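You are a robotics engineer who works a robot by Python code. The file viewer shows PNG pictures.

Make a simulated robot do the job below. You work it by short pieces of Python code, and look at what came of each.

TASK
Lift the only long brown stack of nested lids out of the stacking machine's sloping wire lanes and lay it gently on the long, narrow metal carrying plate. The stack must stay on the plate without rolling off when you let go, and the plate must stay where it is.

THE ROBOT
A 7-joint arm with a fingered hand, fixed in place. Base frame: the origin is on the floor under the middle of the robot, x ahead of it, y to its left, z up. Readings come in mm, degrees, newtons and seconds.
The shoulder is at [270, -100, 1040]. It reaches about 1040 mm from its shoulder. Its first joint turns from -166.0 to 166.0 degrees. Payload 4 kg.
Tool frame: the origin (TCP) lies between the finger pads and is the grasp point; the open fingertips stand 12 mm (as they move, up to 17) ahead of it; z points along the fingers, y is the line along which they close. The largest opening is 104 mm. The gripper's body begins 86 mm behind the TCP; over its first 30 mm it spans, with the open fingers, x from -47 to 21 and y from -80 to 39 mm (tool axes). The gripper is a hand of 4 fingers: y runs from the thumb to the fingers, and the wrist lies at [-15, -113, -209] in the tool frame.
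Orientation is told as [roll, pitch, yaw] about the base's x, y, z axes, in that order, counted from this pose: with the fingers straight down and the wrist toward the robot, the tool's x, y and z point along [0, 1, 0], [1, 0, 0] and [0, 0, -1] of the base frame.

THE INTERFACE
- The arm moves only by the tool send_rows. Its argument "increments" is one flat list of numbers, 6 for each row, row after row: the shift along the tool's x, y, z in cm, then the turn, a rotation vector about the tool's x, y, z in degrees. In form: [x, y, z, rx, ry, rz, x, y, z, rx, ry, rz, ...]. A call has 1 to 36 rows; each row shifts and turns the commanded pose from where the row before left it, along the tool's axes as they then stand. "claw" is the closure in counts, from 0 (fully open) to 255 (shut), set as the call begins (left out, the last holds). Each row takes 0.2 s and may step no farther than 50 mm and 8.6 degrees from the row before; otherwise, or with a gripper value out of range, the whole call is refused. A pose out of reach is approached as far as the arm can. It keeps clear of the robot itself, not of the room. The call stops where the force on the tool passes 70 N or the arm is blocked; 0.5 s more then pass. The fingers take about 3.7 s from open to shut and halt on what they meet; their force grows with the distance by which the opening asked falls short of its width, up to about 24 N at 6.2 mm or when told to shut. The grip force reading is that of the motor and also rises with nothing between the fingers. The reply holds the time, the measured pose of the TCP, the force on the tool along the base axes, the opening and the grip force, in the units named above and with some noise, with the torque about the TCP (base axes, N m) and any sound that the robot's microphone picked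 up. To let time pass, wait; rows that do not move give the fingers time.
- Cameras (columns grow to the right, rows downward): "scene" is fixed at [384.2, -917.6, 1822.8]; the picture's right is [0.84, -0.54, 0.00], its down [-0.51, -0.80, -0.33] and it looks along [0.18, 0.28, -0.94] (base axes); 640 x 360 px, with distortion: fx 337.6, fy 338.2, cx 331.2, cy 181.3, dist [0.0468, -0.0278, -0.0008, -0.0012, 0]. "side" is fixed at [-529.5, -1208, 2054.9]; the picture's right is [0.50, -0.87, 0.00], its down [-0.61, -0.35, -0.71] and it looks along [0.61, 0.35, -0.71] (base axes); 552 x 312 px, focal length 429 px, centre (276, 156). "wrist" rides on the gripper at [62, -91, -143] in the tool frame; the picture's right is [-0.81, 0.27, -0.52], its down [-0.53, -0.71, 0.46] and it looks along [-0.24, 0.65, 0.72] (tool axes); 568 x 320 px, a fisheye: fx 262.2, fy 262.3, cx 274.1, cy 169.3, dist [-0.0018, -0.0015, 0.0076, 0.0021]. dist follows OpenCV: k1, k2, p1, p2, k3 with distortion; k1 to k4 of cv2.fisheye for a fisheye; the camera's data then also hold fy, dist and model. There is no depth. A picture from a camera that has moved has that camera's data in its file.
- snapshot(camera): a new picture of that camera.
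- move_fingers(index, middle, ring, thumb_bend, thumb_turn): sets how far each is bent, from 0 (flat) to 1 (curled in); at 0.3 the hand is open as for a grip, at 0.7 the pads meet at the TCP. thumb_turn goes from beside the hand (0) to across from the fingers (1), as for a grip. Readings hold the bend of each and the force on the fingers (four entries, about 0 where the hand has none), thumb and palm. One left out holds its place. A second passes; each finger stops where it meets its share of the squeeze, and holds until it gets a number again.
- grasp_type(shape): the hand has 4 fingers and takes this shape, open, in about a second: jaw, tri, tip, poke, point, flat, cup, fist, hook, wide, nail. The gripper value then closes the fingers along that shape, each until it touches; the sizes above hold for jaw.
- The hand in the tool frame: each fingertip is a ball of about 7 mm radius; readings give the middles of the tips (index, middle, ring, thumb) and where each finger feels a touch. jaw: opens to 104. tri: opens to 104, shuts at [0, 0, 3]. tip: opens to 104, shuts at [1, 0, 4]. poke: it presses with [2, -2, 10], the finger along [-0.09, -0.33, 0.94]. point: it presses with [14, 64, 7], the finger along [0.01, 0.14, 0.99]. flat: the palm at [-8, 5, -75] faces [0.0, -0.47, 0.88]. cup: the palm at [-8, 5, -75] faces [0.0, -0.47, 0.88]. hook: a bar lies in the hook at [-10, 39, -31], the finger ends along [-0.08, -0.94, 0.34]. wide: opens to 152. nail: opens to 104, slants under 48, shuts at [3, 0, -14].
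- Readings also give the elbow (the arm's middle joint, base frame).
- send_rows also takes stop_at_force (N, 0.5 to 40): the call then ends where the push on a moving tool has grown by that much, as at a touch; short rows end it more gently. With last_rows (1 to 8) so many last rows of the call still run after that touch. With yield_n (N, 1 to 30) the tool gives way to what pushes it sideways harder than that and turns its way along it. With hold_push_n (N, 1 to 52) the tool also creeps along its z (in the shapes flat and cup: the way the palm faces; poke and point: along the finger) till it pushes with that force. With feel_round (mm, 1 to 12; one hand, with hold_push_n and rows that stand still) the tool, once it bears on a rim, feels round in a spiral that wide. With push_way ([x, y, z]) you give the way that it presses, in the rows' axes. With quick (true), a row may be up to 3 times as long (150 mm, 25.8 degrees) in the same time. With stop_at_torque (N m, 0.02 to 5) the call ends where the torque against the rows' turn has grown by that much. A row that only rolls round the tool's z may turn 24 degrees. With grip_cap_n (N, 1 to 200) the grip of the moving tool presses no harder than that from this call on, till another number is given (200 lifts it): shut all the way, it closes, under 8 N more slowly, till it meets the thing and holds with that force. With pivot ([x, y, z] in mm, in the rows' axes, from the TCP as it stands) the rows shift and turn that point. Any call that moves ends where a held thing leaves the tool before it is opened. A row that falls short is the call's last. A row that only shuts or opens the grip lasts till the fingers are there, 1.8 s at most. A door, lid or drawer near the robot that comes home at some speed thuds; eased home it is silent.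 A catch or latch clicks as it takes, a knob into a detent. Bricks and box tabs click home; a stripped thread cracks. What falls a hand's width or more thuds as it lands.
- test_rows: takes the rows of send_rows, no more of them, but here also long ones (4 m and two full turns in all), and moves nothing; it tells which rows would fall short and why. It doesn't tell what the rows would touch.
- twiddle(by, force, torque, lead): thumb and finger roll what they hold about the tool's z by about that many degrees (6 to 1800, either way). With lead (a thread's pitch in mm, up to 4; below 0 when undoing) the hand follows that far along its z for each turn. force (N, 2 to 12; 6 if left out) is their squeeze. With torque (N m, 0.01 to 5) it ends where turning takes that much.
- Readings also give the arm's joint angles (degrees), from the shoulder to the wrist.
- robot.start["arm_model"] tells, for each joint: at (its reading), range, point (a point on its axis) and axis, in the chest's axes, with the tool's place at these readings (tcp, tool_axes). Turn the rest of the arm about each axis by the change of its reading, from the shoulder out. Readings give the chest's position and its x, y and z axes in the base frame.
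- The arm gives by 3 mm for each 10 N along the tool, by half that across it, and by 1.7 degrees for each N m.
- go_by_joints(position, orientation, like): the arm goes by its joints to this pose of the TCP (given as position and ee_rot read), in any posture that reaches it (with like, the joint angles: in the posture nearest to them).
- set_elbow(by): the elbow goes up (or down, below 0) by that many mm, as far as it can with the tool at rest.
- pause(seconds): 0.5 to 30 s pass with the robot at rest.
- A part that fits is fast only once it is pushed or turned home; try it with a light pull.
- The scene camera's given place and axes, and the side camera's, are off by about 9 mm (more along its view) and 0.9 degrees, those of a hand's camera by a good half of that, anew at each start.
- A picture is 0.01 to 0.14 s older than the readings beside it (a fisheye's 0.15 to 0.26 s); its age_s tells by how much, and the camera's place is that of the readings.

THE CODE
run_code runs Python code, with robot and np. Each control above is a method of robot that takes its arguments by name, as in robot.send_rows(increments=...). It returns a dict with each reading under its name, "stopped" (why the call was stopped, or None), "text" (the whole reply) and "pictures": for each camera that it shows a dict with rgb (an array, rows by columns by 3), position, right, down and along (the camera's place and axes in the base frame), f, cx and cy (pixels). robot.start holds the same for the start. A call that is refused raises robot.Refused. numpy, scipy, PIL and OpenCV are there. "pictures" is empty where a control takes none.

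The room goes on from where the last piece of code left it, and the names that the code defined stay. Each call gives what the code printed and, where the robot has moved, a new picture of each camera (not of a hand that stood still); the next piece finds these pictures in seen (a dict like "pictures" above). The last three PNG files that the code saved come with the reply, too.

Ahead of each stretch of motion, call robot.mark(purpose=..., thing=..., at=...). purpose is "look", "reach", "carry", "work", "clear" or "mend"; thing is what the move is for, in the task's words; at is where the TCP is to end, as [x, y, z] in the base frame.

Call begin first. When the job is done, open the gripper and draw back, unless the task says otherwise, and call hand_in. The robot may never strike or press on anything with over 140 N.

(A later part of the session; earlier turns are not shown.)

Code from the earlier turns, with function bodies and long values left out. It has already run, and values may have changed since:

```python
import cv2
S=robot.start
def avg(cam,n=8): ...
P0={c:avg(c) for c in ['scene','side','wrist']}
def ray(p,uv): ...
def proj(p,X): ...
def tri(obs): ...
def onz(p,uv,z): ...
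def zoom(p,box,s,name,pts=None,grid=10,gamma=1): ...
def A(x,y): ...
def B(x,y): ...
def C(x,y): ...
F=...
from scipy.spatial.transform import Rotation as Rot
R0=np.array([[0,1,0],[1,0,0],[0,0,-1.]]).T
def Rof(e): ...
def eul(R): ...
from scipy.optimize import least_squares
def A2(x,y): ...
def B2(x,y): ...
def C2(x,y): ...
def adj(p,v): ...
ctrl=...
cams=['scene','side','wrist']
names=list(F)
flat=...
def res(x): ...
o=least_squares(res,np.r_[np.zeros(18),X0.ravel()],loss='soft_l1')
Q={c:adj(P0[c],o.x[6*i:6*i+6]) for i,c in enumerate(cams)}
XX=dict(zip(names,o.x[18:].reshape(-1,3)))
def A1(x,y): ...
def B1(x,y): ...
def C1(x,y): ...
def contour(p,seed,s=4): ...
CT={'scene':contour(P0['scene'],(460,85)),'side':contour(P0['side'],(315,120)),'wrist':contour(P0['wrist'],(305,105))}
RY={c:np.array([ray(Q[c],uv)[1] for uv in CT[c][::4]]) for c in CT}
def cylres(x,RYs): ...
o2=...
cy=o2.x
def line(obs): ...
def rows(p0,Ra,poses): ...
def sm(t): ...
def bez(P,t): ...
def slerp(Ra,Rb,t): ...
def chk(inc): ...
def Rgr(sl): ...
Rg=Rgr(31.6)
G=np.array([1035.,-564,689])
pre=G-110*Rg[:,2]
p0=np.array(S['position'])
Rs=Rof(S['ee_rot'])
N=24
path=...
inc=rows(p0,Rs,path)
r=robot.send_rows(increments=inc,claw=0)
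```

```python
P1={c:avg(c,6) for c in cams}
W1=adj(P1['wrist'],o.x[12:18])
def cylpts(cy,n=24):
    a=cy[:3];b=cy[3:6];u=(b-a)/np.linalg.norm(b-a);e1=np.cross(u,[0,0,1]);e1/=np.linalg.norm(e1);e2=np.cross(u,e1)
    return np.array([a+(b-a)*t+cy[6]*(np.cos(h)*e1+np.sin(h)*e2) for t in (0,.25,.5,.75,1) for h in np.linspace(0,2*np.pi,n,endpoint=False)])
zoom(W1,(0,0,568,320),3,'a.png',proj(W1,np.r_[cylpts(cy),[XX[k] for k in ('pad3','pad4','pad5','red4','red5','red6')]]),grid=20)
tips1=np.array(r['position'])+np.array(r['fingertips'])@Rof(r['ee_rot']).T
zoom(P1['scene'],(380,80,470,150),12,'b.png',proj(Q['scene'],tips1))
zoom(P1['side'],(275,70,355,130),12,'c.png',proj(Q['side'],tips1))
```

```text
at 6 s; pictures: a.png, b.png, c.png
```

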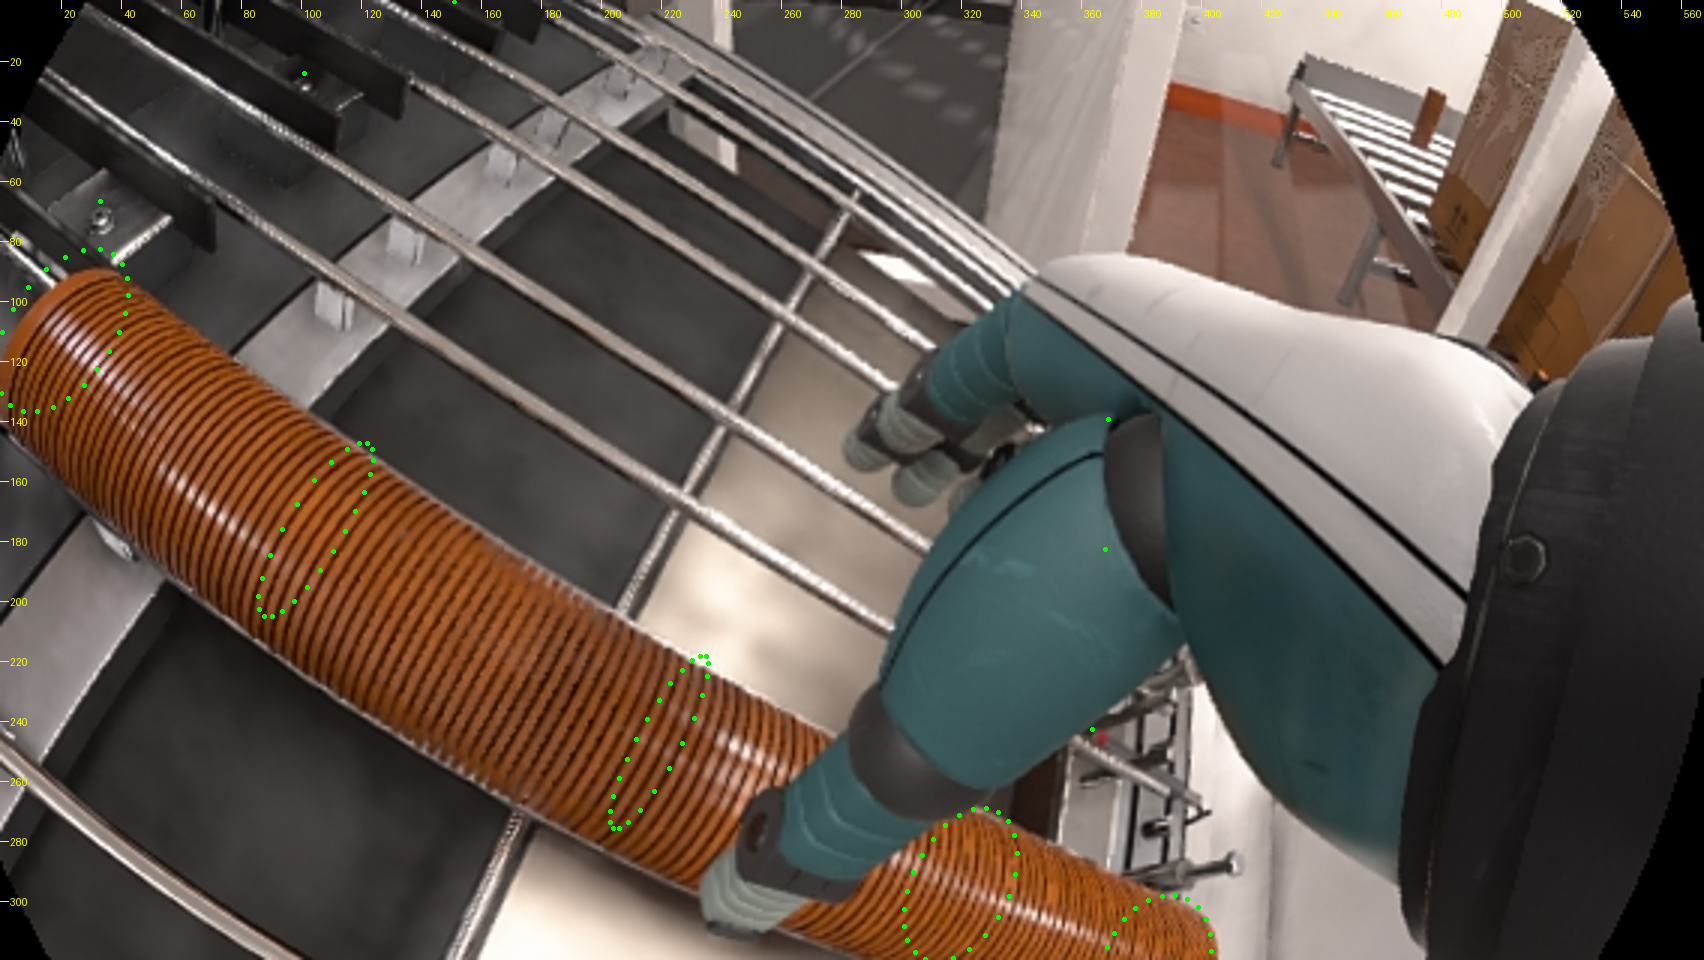

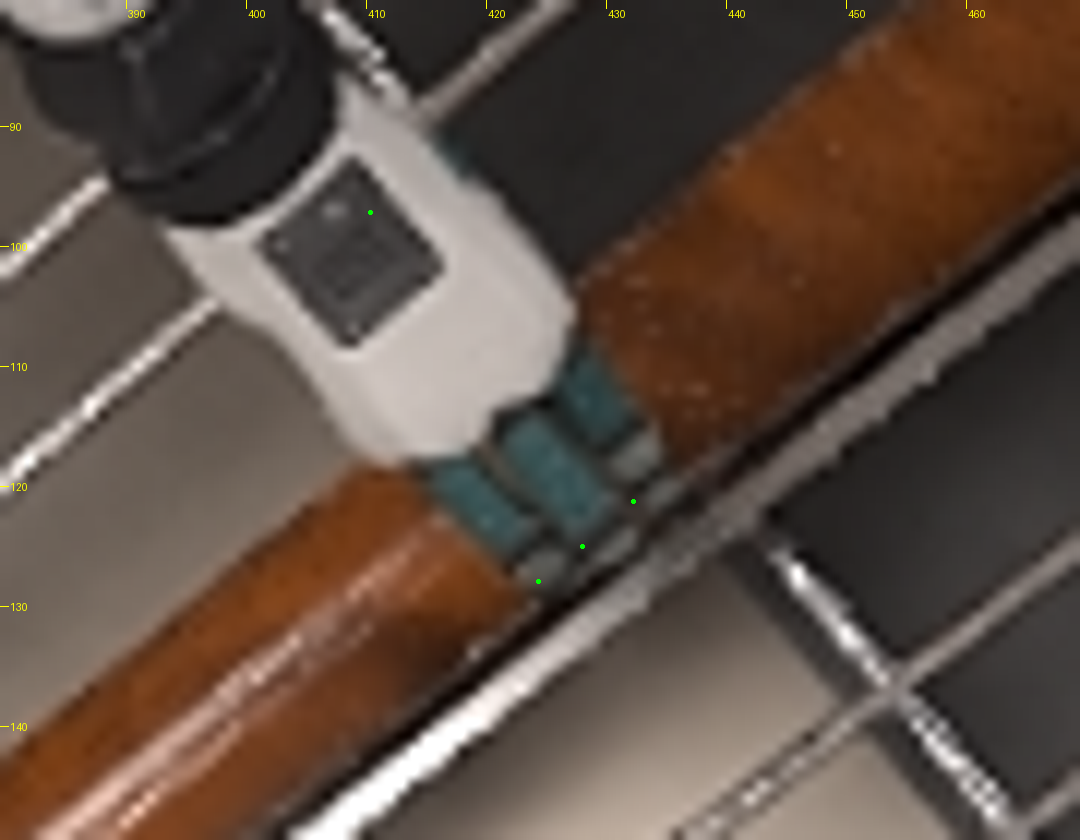

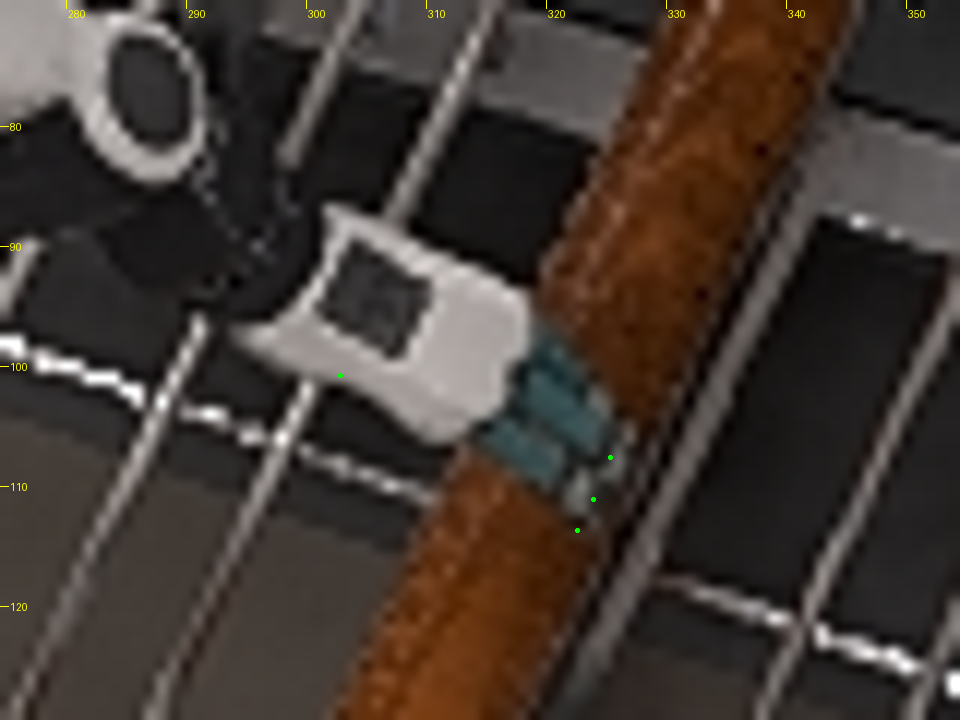

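```python
def D3(x,y): return (x/3-.5,y/3-.5)
F['pad3']['w1']=D3(101,218);F['pad4']['w1']=D3(305,86);F['red4']['w1']=D3(1099,739)
V={'scene':(P0['scene'],0),'side':(P0['side'],1),'wrist':(P0['wrist'],2),'w1':(P1['wrist'],2)}
c1=contour(P1['wrist'],(120,190));c2=contour(P1['wrist'],(340,295))
c1=c1[(c1[:,0]>4)&(c1[:,0]<228)|((c1[:,0]>=228)&(c1[:,1]<240)&(c1[:,0]<268))]
c2=c2[(c2[:,0]>330)&(c2[:,1]<316)]
CT['w1']=np.r_[c1,c2]
cw=CT['wrist'];CTs={'scene':CT['scene'][::24],'side':CT['side'][::20],'wrist':cw[~((cw[:,1]>110)&(cw[:,0]>276))][::20],'w1':CT['w1'][::30]}
WI={
'w2a':dict(scene=(A1(100,641),A1(700,100)),side=(B1(90,795),B1(400,150)),wrist=(C1(135,580),C1(530,62))),
'w2b':dict(scene=(A1(150,712),A1(770,178)),side=(B1(170,840),B1(470,205)),wrist=(C1(230,640),C1(590,130)),w1=(D3(30,772),D3(260,948))),
'w4a':dict(scene=(A1(400,1022),A1(1100,487)),side=(B1(520,965),B1(795,345)),wrist=(C1(795,505),C1(905,300)),w1=(D3(400,315),D3(860,608))),
'w4b':dict(scene=(A1(455,1105),A1(1170,578)),side=(B1(605,1000),B1(885,370)),wrist=(C1(905,470),C1(970,335)),w1=(D3(500,273),D3(890,520))),
'bar':dict(scene=(A1(350,893),A1(980,393)),side=(B1(425,880),B1(690,310)),wrist=(C1(590,625),C1(800,280)))}
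w0=[[-384,553,-384,760],[-444,553,-444,760],[-685,553,-685,760],[-744,553,-744,760],[-610,556,-610,765]]
def camrays(p,uvs):
    B_=np.stack([p['right'],p['down'],p['along']],1);return np.array([ray(p,uv)[1] for uv in uvs])@B_
CR={c:camrays(V[c][0],CTs[c]) for c in V}
WR={k:{c:camrays(V[c][0],u) for c,u in w.items()} for k,w in WI.items()}
def Bm(p): return np.stack([p['right'],p['down'],p['along']],1)
nX=len(names)*3
def views(x):
    Qn={c:adj(p,x[6*i:6*i+6]) for c,(p,i) in V.items()}
    Qn['wrist']=adj(Qn['wrist'],x[-6:]);return Qn
def res2(x):
    Qn=views(x);X=x[18:18+nX].reshape(-1,3);cyl=x[18+nX:25+nX];ww=x[25+nX:-6].reshape(-1,4);r_=[]
    for i in range(3): r_+=list(x[6*i:6*i+6]/(np.array([5,5,8,.55,.55,.55])*(.5 if i==2 else 1)))
    r_+=list(x[-6:]/np.array([2.5,2.5,2.5,.2,.2,.2]))
    for c in V:
        idx=[j for j,k in enumerate(names) if c in F[k]]
        r_+=list(((proj(Qn[c],X[idx])-np.array([F[names[j]][c] for j in idx]))/.4).ravel())
        r_+=list(cylres(cyl,[(Qn[c]['position'],CR[c]@Bm(Qn[c]).T)])/(1.2 if c=='w1' else 4))
    for w,k in zip(ww,WR):
        a=np.array([870,w[0],w[1]]);u=np.array([1200,w[2],w[3]])-a
        for c,D in WR[k].items():
            n=np.cross(D@Bm(Qn[c]).T,u);n/=np.linalg.norm(n,axis=1)[:,None];r_+=list(n@(a-Qn[c]['position'])/(1 if c=='w1' else 1.7))
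    for c,Xc,uv,s in ctrl: r_+=list((proj(Qn[c],Xc)[0]-uv)/s/1.5)
    for g in flat:
        z=np.array([X[names.index(k),2] for k in g]); r_+=list((z-z.mean())/.7)
    return np.array(r_)
o3=least_squares(res2,np.r_[o.x,cy,np.ravel(w0),np.zeros(6)],loss='soft_l1',max_nfev=40,x_scale='jac')
x=o3.x;Q2=views(x);print(x[:18].reshape(3,6).round(2),x[-6:].round(2),o3.cost)
cy2=x[18+nX:25+nX];ww=x[25+nX:-6].reshape(-1,4)
np.set_printoptions(suppress=True)
print(cy2.round(1),(cy2[:3]+cy2[3:6])/2,np.linalg.norm(cy2[3:6]-cy2[:3]),np.degrees(np.arctan2(cy2[5]-cy2[2],cy2[3]-cy2[0])))
Cc=(cy2[:3]+cy2[3:6])/2
for k,w in zip(WR,ww):
    m=np.array([1035,(w[0]+w[2])/2,(w[1]+w[3])/2]);print(k,w.round(1),np.degrees(np.arctan2(w[3]-w[1],330)).round(1),(Rg.T@(m-Cc)).round(1))
XX2=dict(zip(names,x[18:18+nX].reshape(-1,3)))
for k in names[:14]:print(k,XX2[k].round(1))
N_=[];d_=[]
for c,uv in (('scene',(A2(470,262),A2(1190,1117))),('side',(B2(345,443),B2(1295,779))),('wrist',(C2(640,128),C2(1240,558))),('w1',(D3(462,950),D3(800,285)))):
    o_,d1=ray(Q2[c],uv[0]);_,d2=ray(Q2[c],uv[1]);n=np.cross(d1,d2);n/=np.linalg.norm(n);N_.append(n[[0,2]]);d_.append(n@o_+564*n[1])
s=np.linalg.lstsq(np.array(N_),np.array(d_),rcond=None);print('cross rod',s[0],s[1],Rg.T@(np.array([s[0][0],-564,s[0][1]])-Cc))
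zoom(W1,(0,0,568,320),3,'a.png',proj(Q2['w1'],np.r_[cylpts(cy2),tips1]),grid=20)
```

```text
[[-1.59  3.16  6.02 -0.32 -0.02  0.22]
 [ 3.7  -3.4   2.97  0.17  0.12 -0.09]
 [-3.21  3.05  6.31  0.01  0.32  0.03]] [-0.24  2.94 -0.19 -0.19  0.09 -0.05] 70.37872536268978
[ 800.2 -560.7  551.3 1262.2 -562.9  826.5   34.8] [1031.236526   -561.79060753  688.9393441 ] 537.7662487982168 30.782621318621633
w2a [-382.   551.5 -384.6  763.3] 32.7 [ -13.3 -178.5   28.8]
w2b [-441.7  552.1 -443.1  754.7] 31.6 [ -15.4 -119.4   32.2]
w4a [-683.8  554.8 -682.9  756.5] 31.4 [-14.2 121.5  30.3]
w4b [-741.4  558.7 -740.5  752.2] 30.4 [-14.3 179.2  30.5]
bar [-606.6  554.2 -609.9  764.3] 32.5 [-12.3  46.4  27.2]
scr_far_l [ 460.3 -554.1  602.2]
scr_far_r [ 460.5 -810.6  602. ]
scr_near_l [ 204.7 -554.7  602.2]
scr_near_r [ 205.6 -811.4  602.1]
pl_near_l [ 295.5 -329.7  605. ]
pl_near_r [  297.1 -1032.1   602.8]
rim_l [ 426.9 -330.4  623.7]
rim_r [  427.1 -1029.7   625. ]
bl_l_s1 [ 383.  -354.6  626.7]
bl_l_s2 [ 407.8 -353.5  626.2]
bl_m_s1 [ 384.2 -681.2  628.3]
bl_m_s2 [ 409.  -679.6  626.4]
bl_r_s1 [  385.4 -1006.6   622.5]
bl_r_s2 [  408.5 -1009.    619.6]
cross rod [1095.72182844  637.63581384] [0.50662702] [28.04154216  2.20939247 77.48598816]
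at 6 s; pictures: a.png
```

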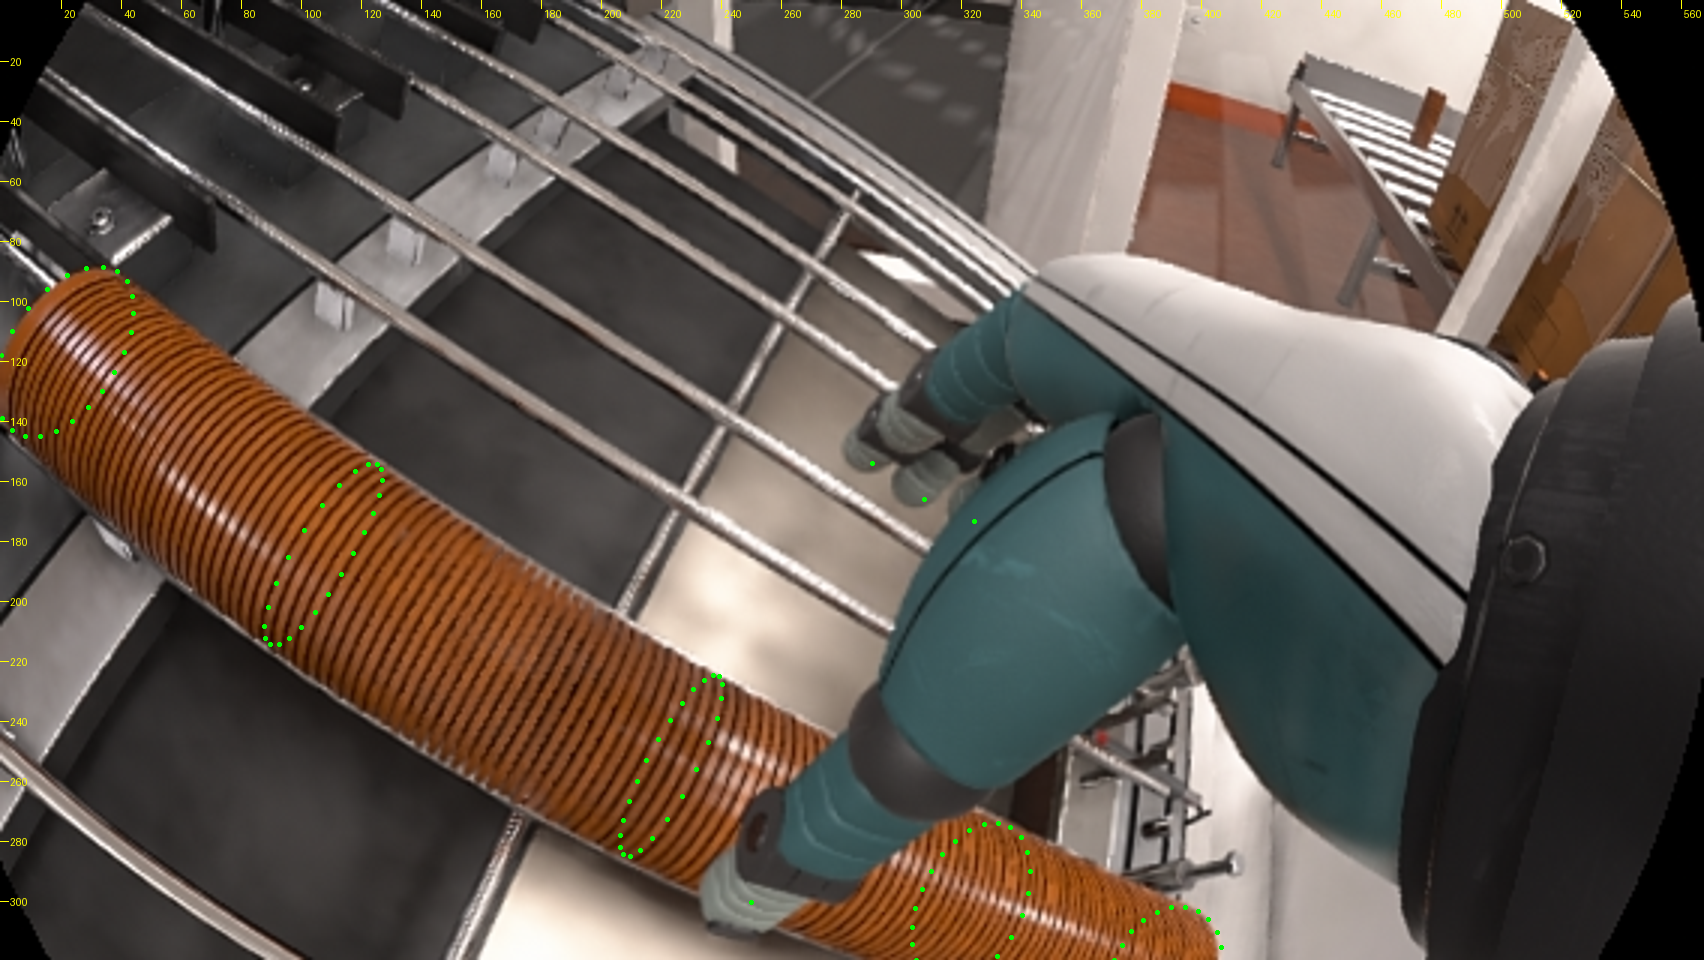

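```python
def cur(r): return np.array(r['position'],float),Rof(r['ee_rot'])
Rg=Rgr(30.9);G=Cc+4*Rg[:,0]+0.5*Rg[:,2]
p,R=cur(r);N=7
path=[(p+(G-p)*sm(t),slerp(R,Rg,sm(t))) for t in np.arange(1,N+1)/N]
inc=rows(p,R,path);chk(inc);print(G)
robot.mark(purpose='reach',thing='long brown stack of nested lids',at=[float(v) for v in G])
r=robot.send_rows(increments=inc);print(r['text'])
W=adj(avg('wrist',3),x[12:18]);zoom(W,(0,0,568,320),3,'a.png',proj(W,cylpts(cy2)),grid=20)
```

```text
7 rows, max 2.39 0.15
[1034.92555625 -561.79060753  690.56447665]
time_s: 7.9
position: [1036.1, -561.5, 689.9]
ee_rot: [31.1, -0.2, -90.0]
ft_force: [-0.8, -0.3, 0.2]
moment: [0.02, 0.0, 0.01]
finger_gap: 103.7
finger_force: 0.0
shape: jaw
bend: [0.3, 0.3, 0.3, 0.3, 0.97]
finger forces: [0.0, 0.0, 0.0, 0.0, 0.0, 0.0]
fingertips: [[5.7, 58.4, 3.1], [-12.6, 59.0, 3.9], [-27.9, 59.6, 0.4], [0.4, -59.0, 1.2]]
joint angles: [20.0, 80.1, -19.6, 52.9, 137.3, -12.1, -56.8]
elbow: [664.0, -256.7, 1074.3]
joints allow a turn about the tool's z of: [30.0, -110.0]
chest position: [272.1, -1.0, 1038.4]
chest axes: [[1.0, 0.0, -0.0021], [0.0, 1.0, 0.0017], [0.0021, -0.0017, 1.0]]
at 8 s; pictures: scene, wrist, side, a.png
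```

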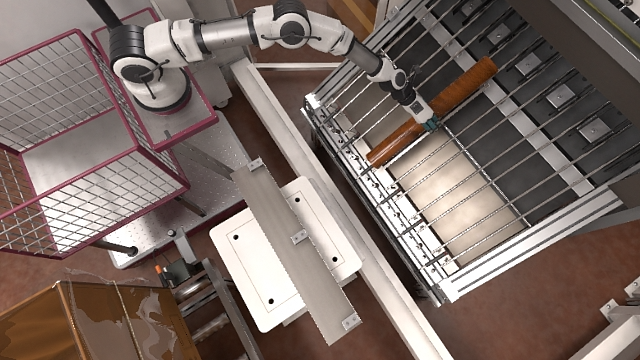

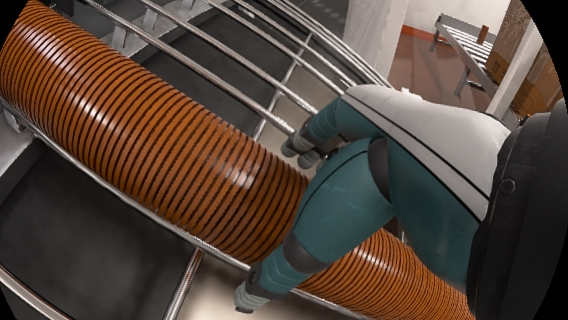

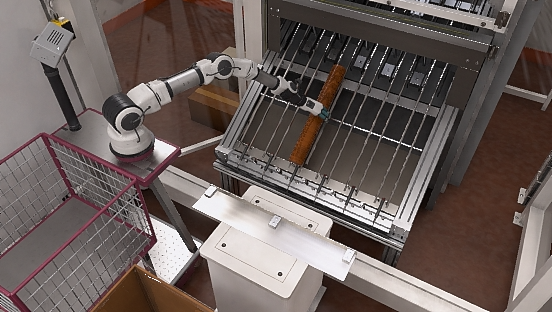

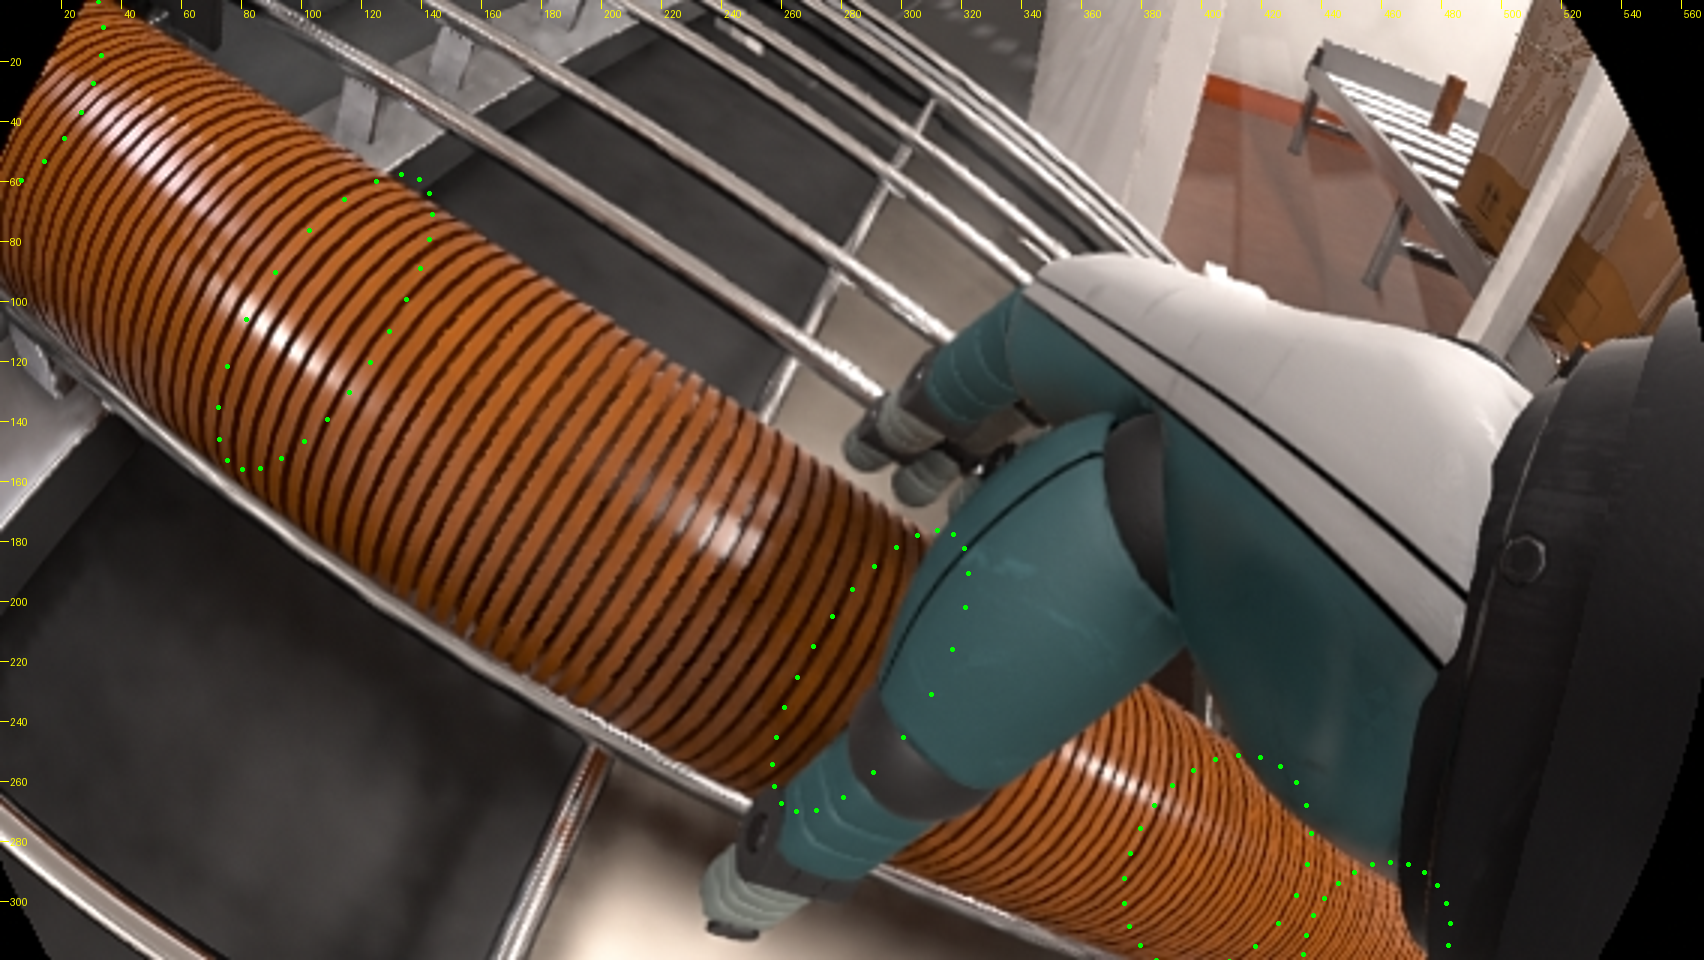

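```python
Wg=W
r=robot.send_rows(increments=[0]*6,claw=255);print(r['text'])
```

```text
time_s: 10.0
position: [1036.1, -561.0, 690.0]
ee_rot: [31.0, 0.1, -89.9]
ft_force: [-0.3, 0.9, 1.0]
mean force: [-0.17, 0.35, 0.06]
moment: [0.04, -0.02, 0.14]
finger_gap: 62.6
finger_force: 23.8
shape: jaw
bend: [0.44, 0.44, 0.44, 0.49, 0.99]
finger forces: [12.9, 6.7, 3.1, 0.1, 24.9, 0.0]
fingertips: [[6.1, 41.0, 4.6], [-11.1, 41.3, 4.2], [-28.2, 41.6, -0.1], [0.0, -41.0, 2.5]]
touch: [[6.5, 37.7, 4.5], [-11.4, 36.9, 4.4], [-27.3, 36.3, 1.6], [0.2, -36.6, 4.2]]
joint angles: [20.1, 80.0, -19.6, 53.0, 137.3, -11.9, -56.9]
elbow: [664.0, -256.7, 1074.3]
joints allow a turn about the tool's z of: [30.0, -110.0]
chest position: [272.1, -0.9, 1038.4]
chest axes: [[1.0, 0.0001, -0.002], [-0.0001, 1.0, 0.0016], [0.002, -0.0016, 1.0]]
at 10 s; pictures: scene, wrist, side
```

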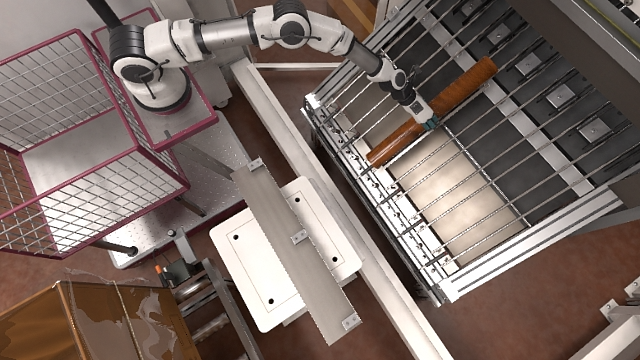

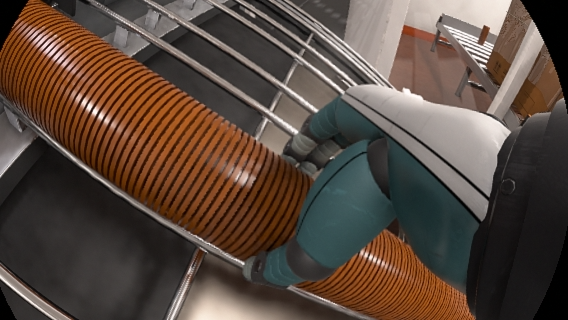

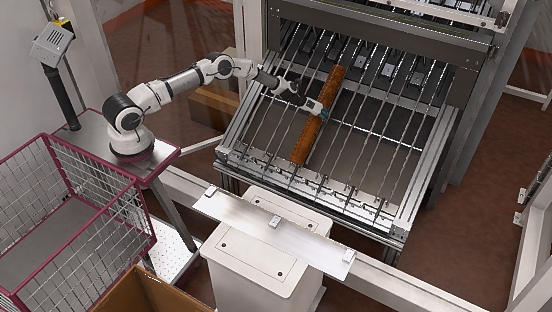

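```python
p,R=cur(r);L1=p-90*R[:,2]+5*R[:,0];N=9
path=[(p-90*R[:,2]*sm(t)+5*R[:,0]*sm(t*2.5),R) for t in np.arange(1,N+1)/N]
inc=rows(p,R,path);chk(inc)
robot.mark(purpose='carry',thing='long brown stack of nested lids',at=[335,-725,643])
r=robot.send_rows(increments=inc);print(r['text'])
P2={c:avg(c,4) for c in cams};W2=adj(P2['wrist'],x[12:18]);zoom(W2,(0,0,568,320),3,'a.png',grid=20)
```

```text
9 rows, max 1.49 0.0
time_s: 12.3
position: [993.1, -563.0, 769.7]
ee_rot: [31.0, 0.0, -90.1]
ft_force: [-0.6, 0.1, -3.4]
moment: [0.0, -0.02, 0.03]
finger_gap: 61.0
finger_force: 24.3
shape: jaw
bend: [0.44, 0.44, 0.44, 0.5, 0.99]
finger forces: [13.7, 6.5, 3.1, 0.0, 23.5, 0.1]
fingertips: [[4.9, 40.6, 3.2], [-11.1, 41.3, 4.2], [-28.2, 41.6, -0.1], [0.0, -41.0, 2.5]]
touch: [[5.4, 36.9, 4.1], [-10.5, 36.4, 4.4], [-28.4, 36.1, 1.4], [-0.1, -35.8, 4.0]]
joint angles: [17.4, 67.3, -23.5, 70.4, 133.7, -6.1, -53.7]
elbow: [650.0, -237.0, 1168.5]
joints allow a turn about the tool's z of: [60.0, -140.0]
chest position: [272.2, -1.2, 1038.3]
chest axes: [[1.0, 0.0, -0.0022], [0.0, 1.0, 0.0018], [0.0022, -0.0018, 1.0]]
at 12 s; pictures: scene, wrist, side, a.png
```

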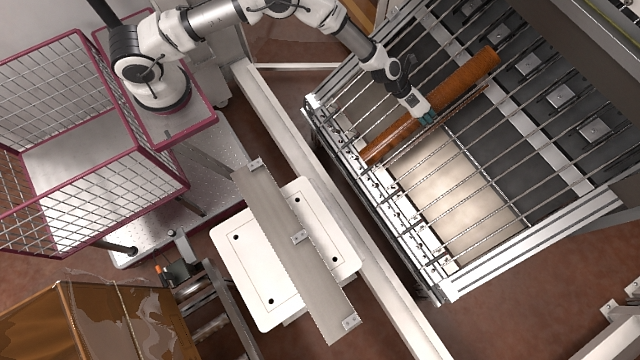

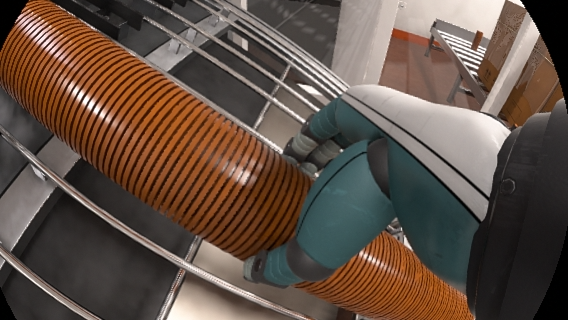

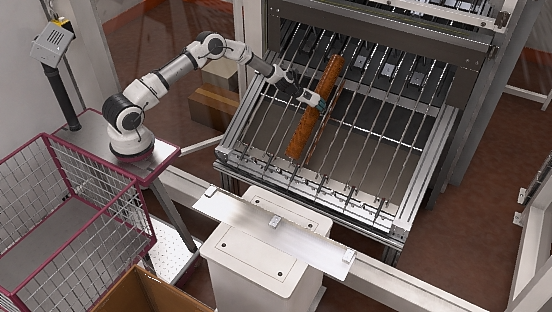

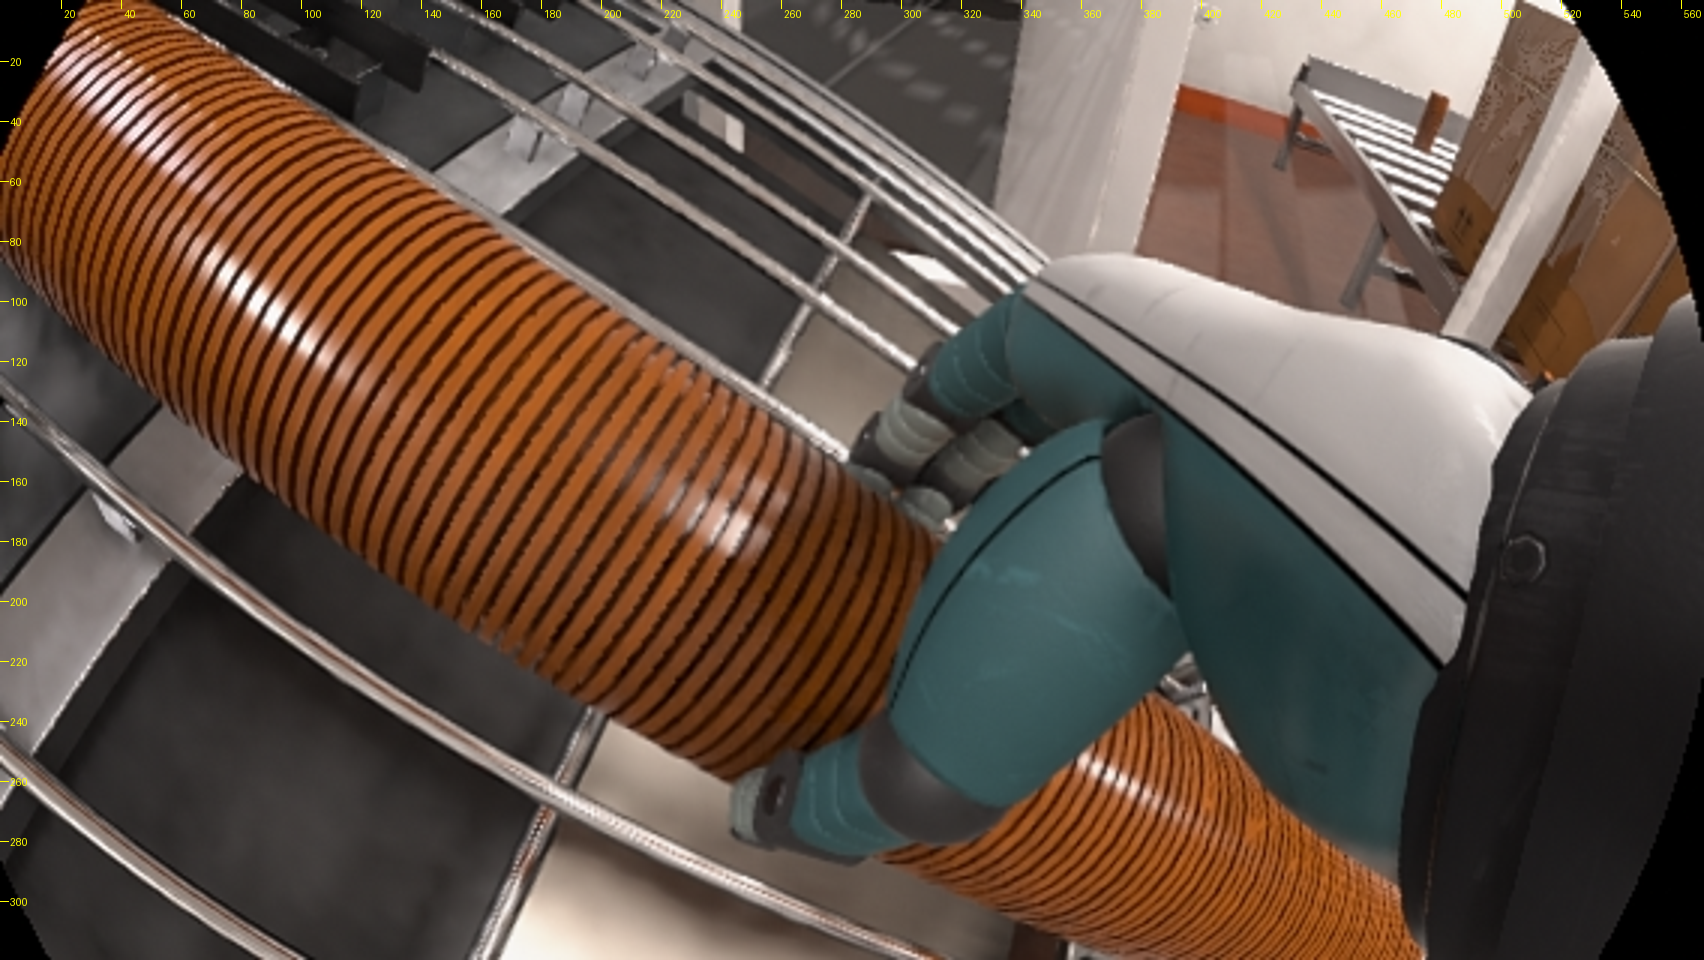

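```python
zoom(P2['scene'],(340,35,530,200),6,'a.png');zoom(P2['side'],(255,40,375,190),6,'b.png')
p,R=cur(r);Rp=R0.copy();T=np.array([333.,-724,641]);above=T+[0,0,55];N=28
path=[(bez([p,p+[-130,-10,90],above+[110,10,170],above],sm(t)),slerp(R,Rp,sm(t*1.1))) for t in np.arange(1,N+1)/N]
inc=rows(p,R,path);chk(inc)
for q,Rq in path[::2]: print(q.round(),(q-275*Rq[:,0]).round(),(q+266*Rq[:,0]).round())
print(robot.test_rows(increments=inc)['text'])
```

```text
28 rows, max 4.5 5.55
[ 992. -563.  771.] [ 756. -565.  630.] [1220. -562.  907.]
[ 980. -564.  778.] [ 742. -580.  640.] [1210. -549.  911.]
[ 954. -568.  791.] [ 716. -610.  660.] [1185. -528.  917.]
[ 913. -576.  805.] [ 678. -654.  685.] [1141. -502.  921.]
[ 855. -590.  819.] [ 630. -708.  713.] [1073. -476.  922.]
[ 782. -609.  829.] [ 577. -768.  740.] [ 981. -454.  915.]
[ 699. -631.  832.] [ 521. -829.  761.] [ 870. -440.  900.]
[ 612. -656.  827.] [ 470. -885.  775.] [ 750. -434.  877.]
[ 530. -678.  812.] [ 427. -931.  777.] [ 631. -434.  846.]
[ 460. -697.  790.] [ 394. -963.  769.] [ 524. -440.  810.]
[ 405. -711.  763.] [ 371. -983.  753.] [ 438. -447.  773.]
[ 367. -719.  735.] [ 356. -994.  732.] [ 378. -453.  738.]
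[ 344. -723.  712.] [ 344. -998.  712.] [ 345. -457.  712.]
[ 334. -724.  698.] [ 334. -999.  698.] [ 334. -458.  698.]
every row is in reach
fingertips at the last pose, as now bent (base frame): [[374.0, -719.0, 693.0], [374.0, -735.0, 693.0], [374.0, -752.0, 697.0], [292.0, -725.0, 694.0]]
at 12 s; pictures: scene, wrist, side, a.png, b.png
```

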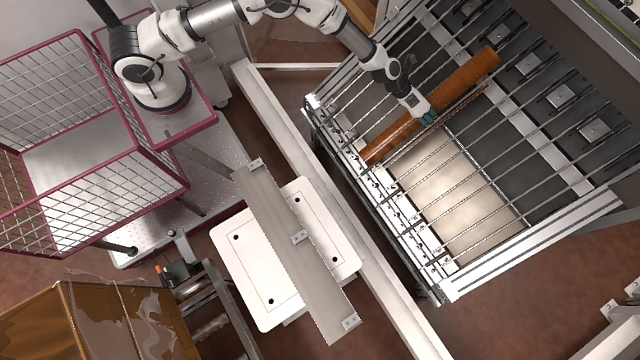

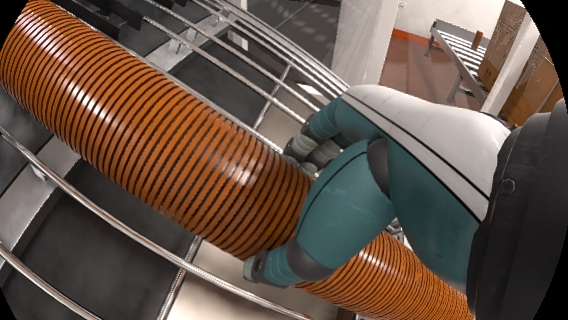

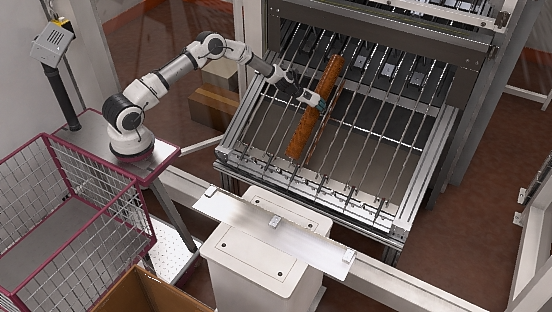

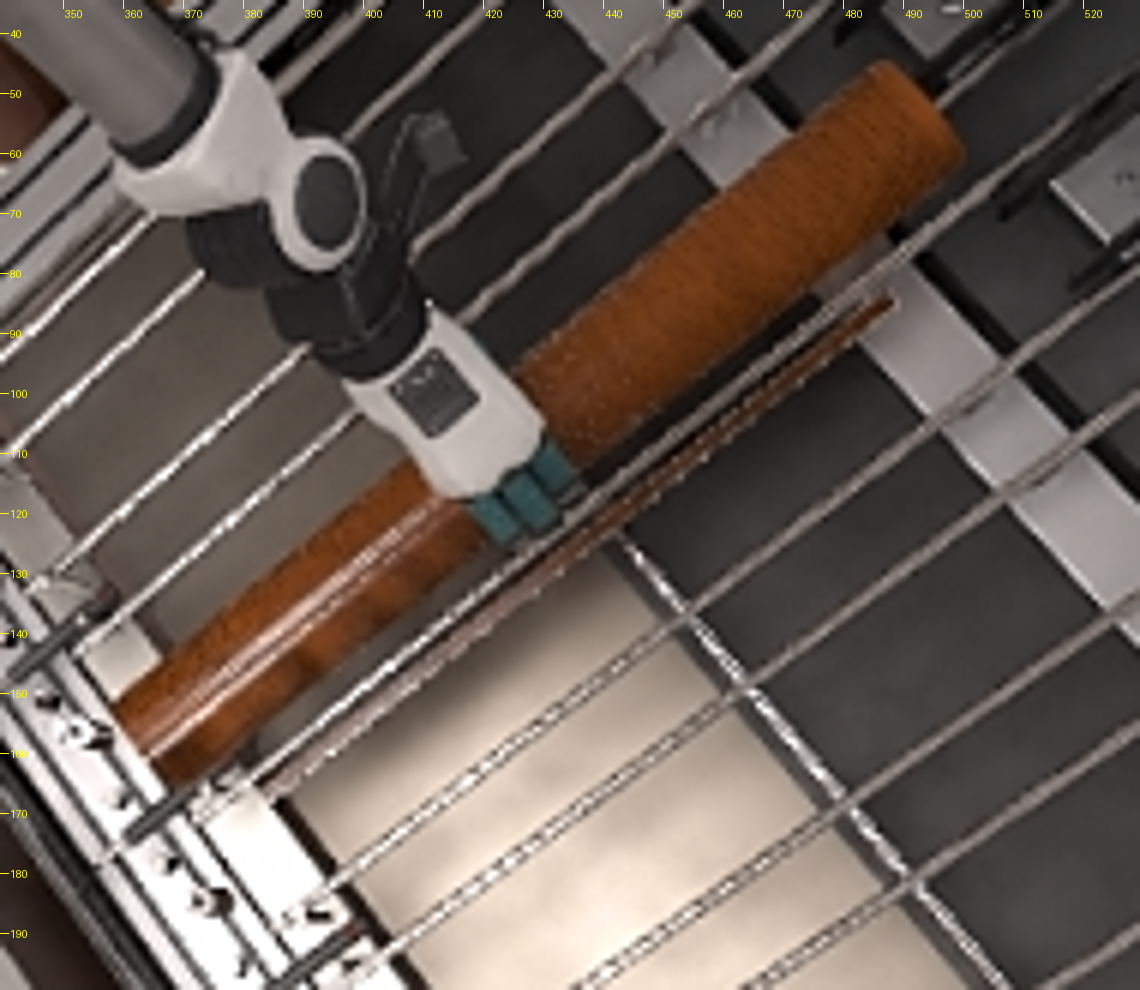

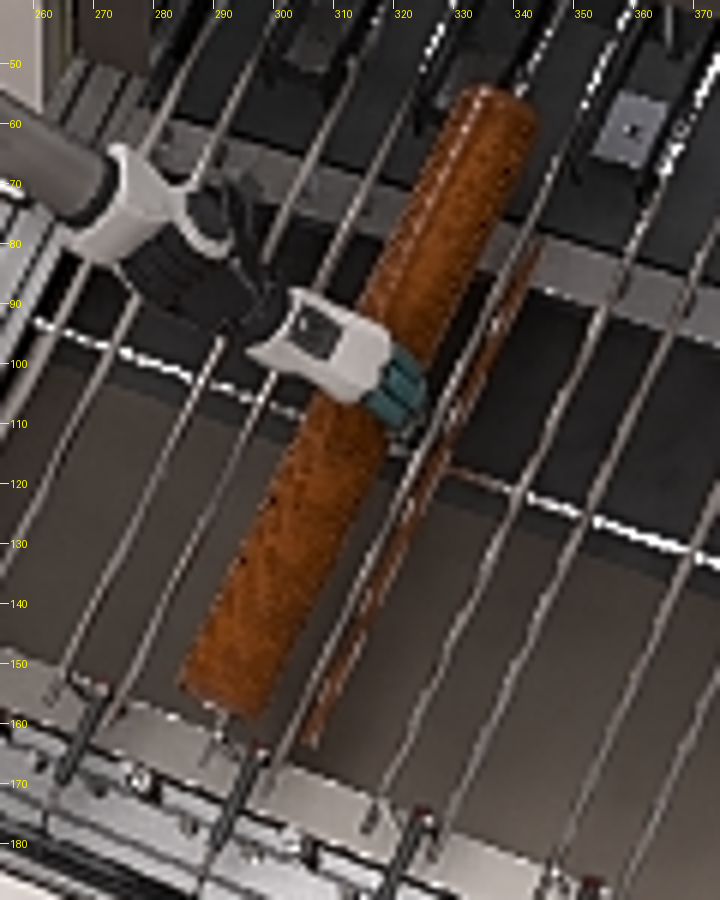

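```python
robot.mark(purpose='carry',thing='long brown stack of nested lids',at=[float(v) for v in T])
r=robot.send_rows(increments=inc);print(r['text'])
P3={c:avg(c,6) for c in cams};W3=adj(P3['wrist'],x[12:18])
pl=np.array([XX2[k] for k in names[:18]])
zoom(W3,(0,0,568,320),3,'a.png',proj(W3,pl),grid=20)
zoom(P3['scene'],(200,140,380,360),5,'b.png');zoom(P3['side'],(180,150,370,312),7,'c.png')
```

```text
time_s: 18.2
position: [332.3, -724.8, 696.4]
ee_rot: [-0.1, 0.0, -0.3]
ft_force: [0.0, 0.2, -4.0]
moment: [0.04, 0.0, 0.0]
finger_gap: 61.0
finger_force: 24.4
shape: jaw
bend: [0.44, 0.44, 0.44, 0.5, 1.0]
finger forces: [13.5, 6.6, 3.2, 0.0, 23.3, 0.0]
fingertips: [[4.9, 40.6, 3.2], [-11.1, 41.3, 4.2], [-28.2, 41.6, -0.1], [0.0, -41.0, 2.5]]
touch: [[5.8, 37.4, 4.5], [-10.4, 37.0, 5.2], [-27.7, 36.3, 0.5], [-0.5, -35.9, 4.1]]
joint angles: [65.7, 75.4, -49.1, 83.2, 91.5, 82.1, -145.4]
elbow: [413.2, -492.7, 1120.8]
joints allow a turn about the tool's z of: [360.0, -120.0]
chest position: [270.7, -3.4, 1039.1]
chest axes: [[1.0, 0.0, -0.0014], [0.0, 1.0, 0.0029], [0.0014, -0.0029, 1.0]]
at 18 s; pictures: scene, wrist, side, a.png, b.png, c.png
```

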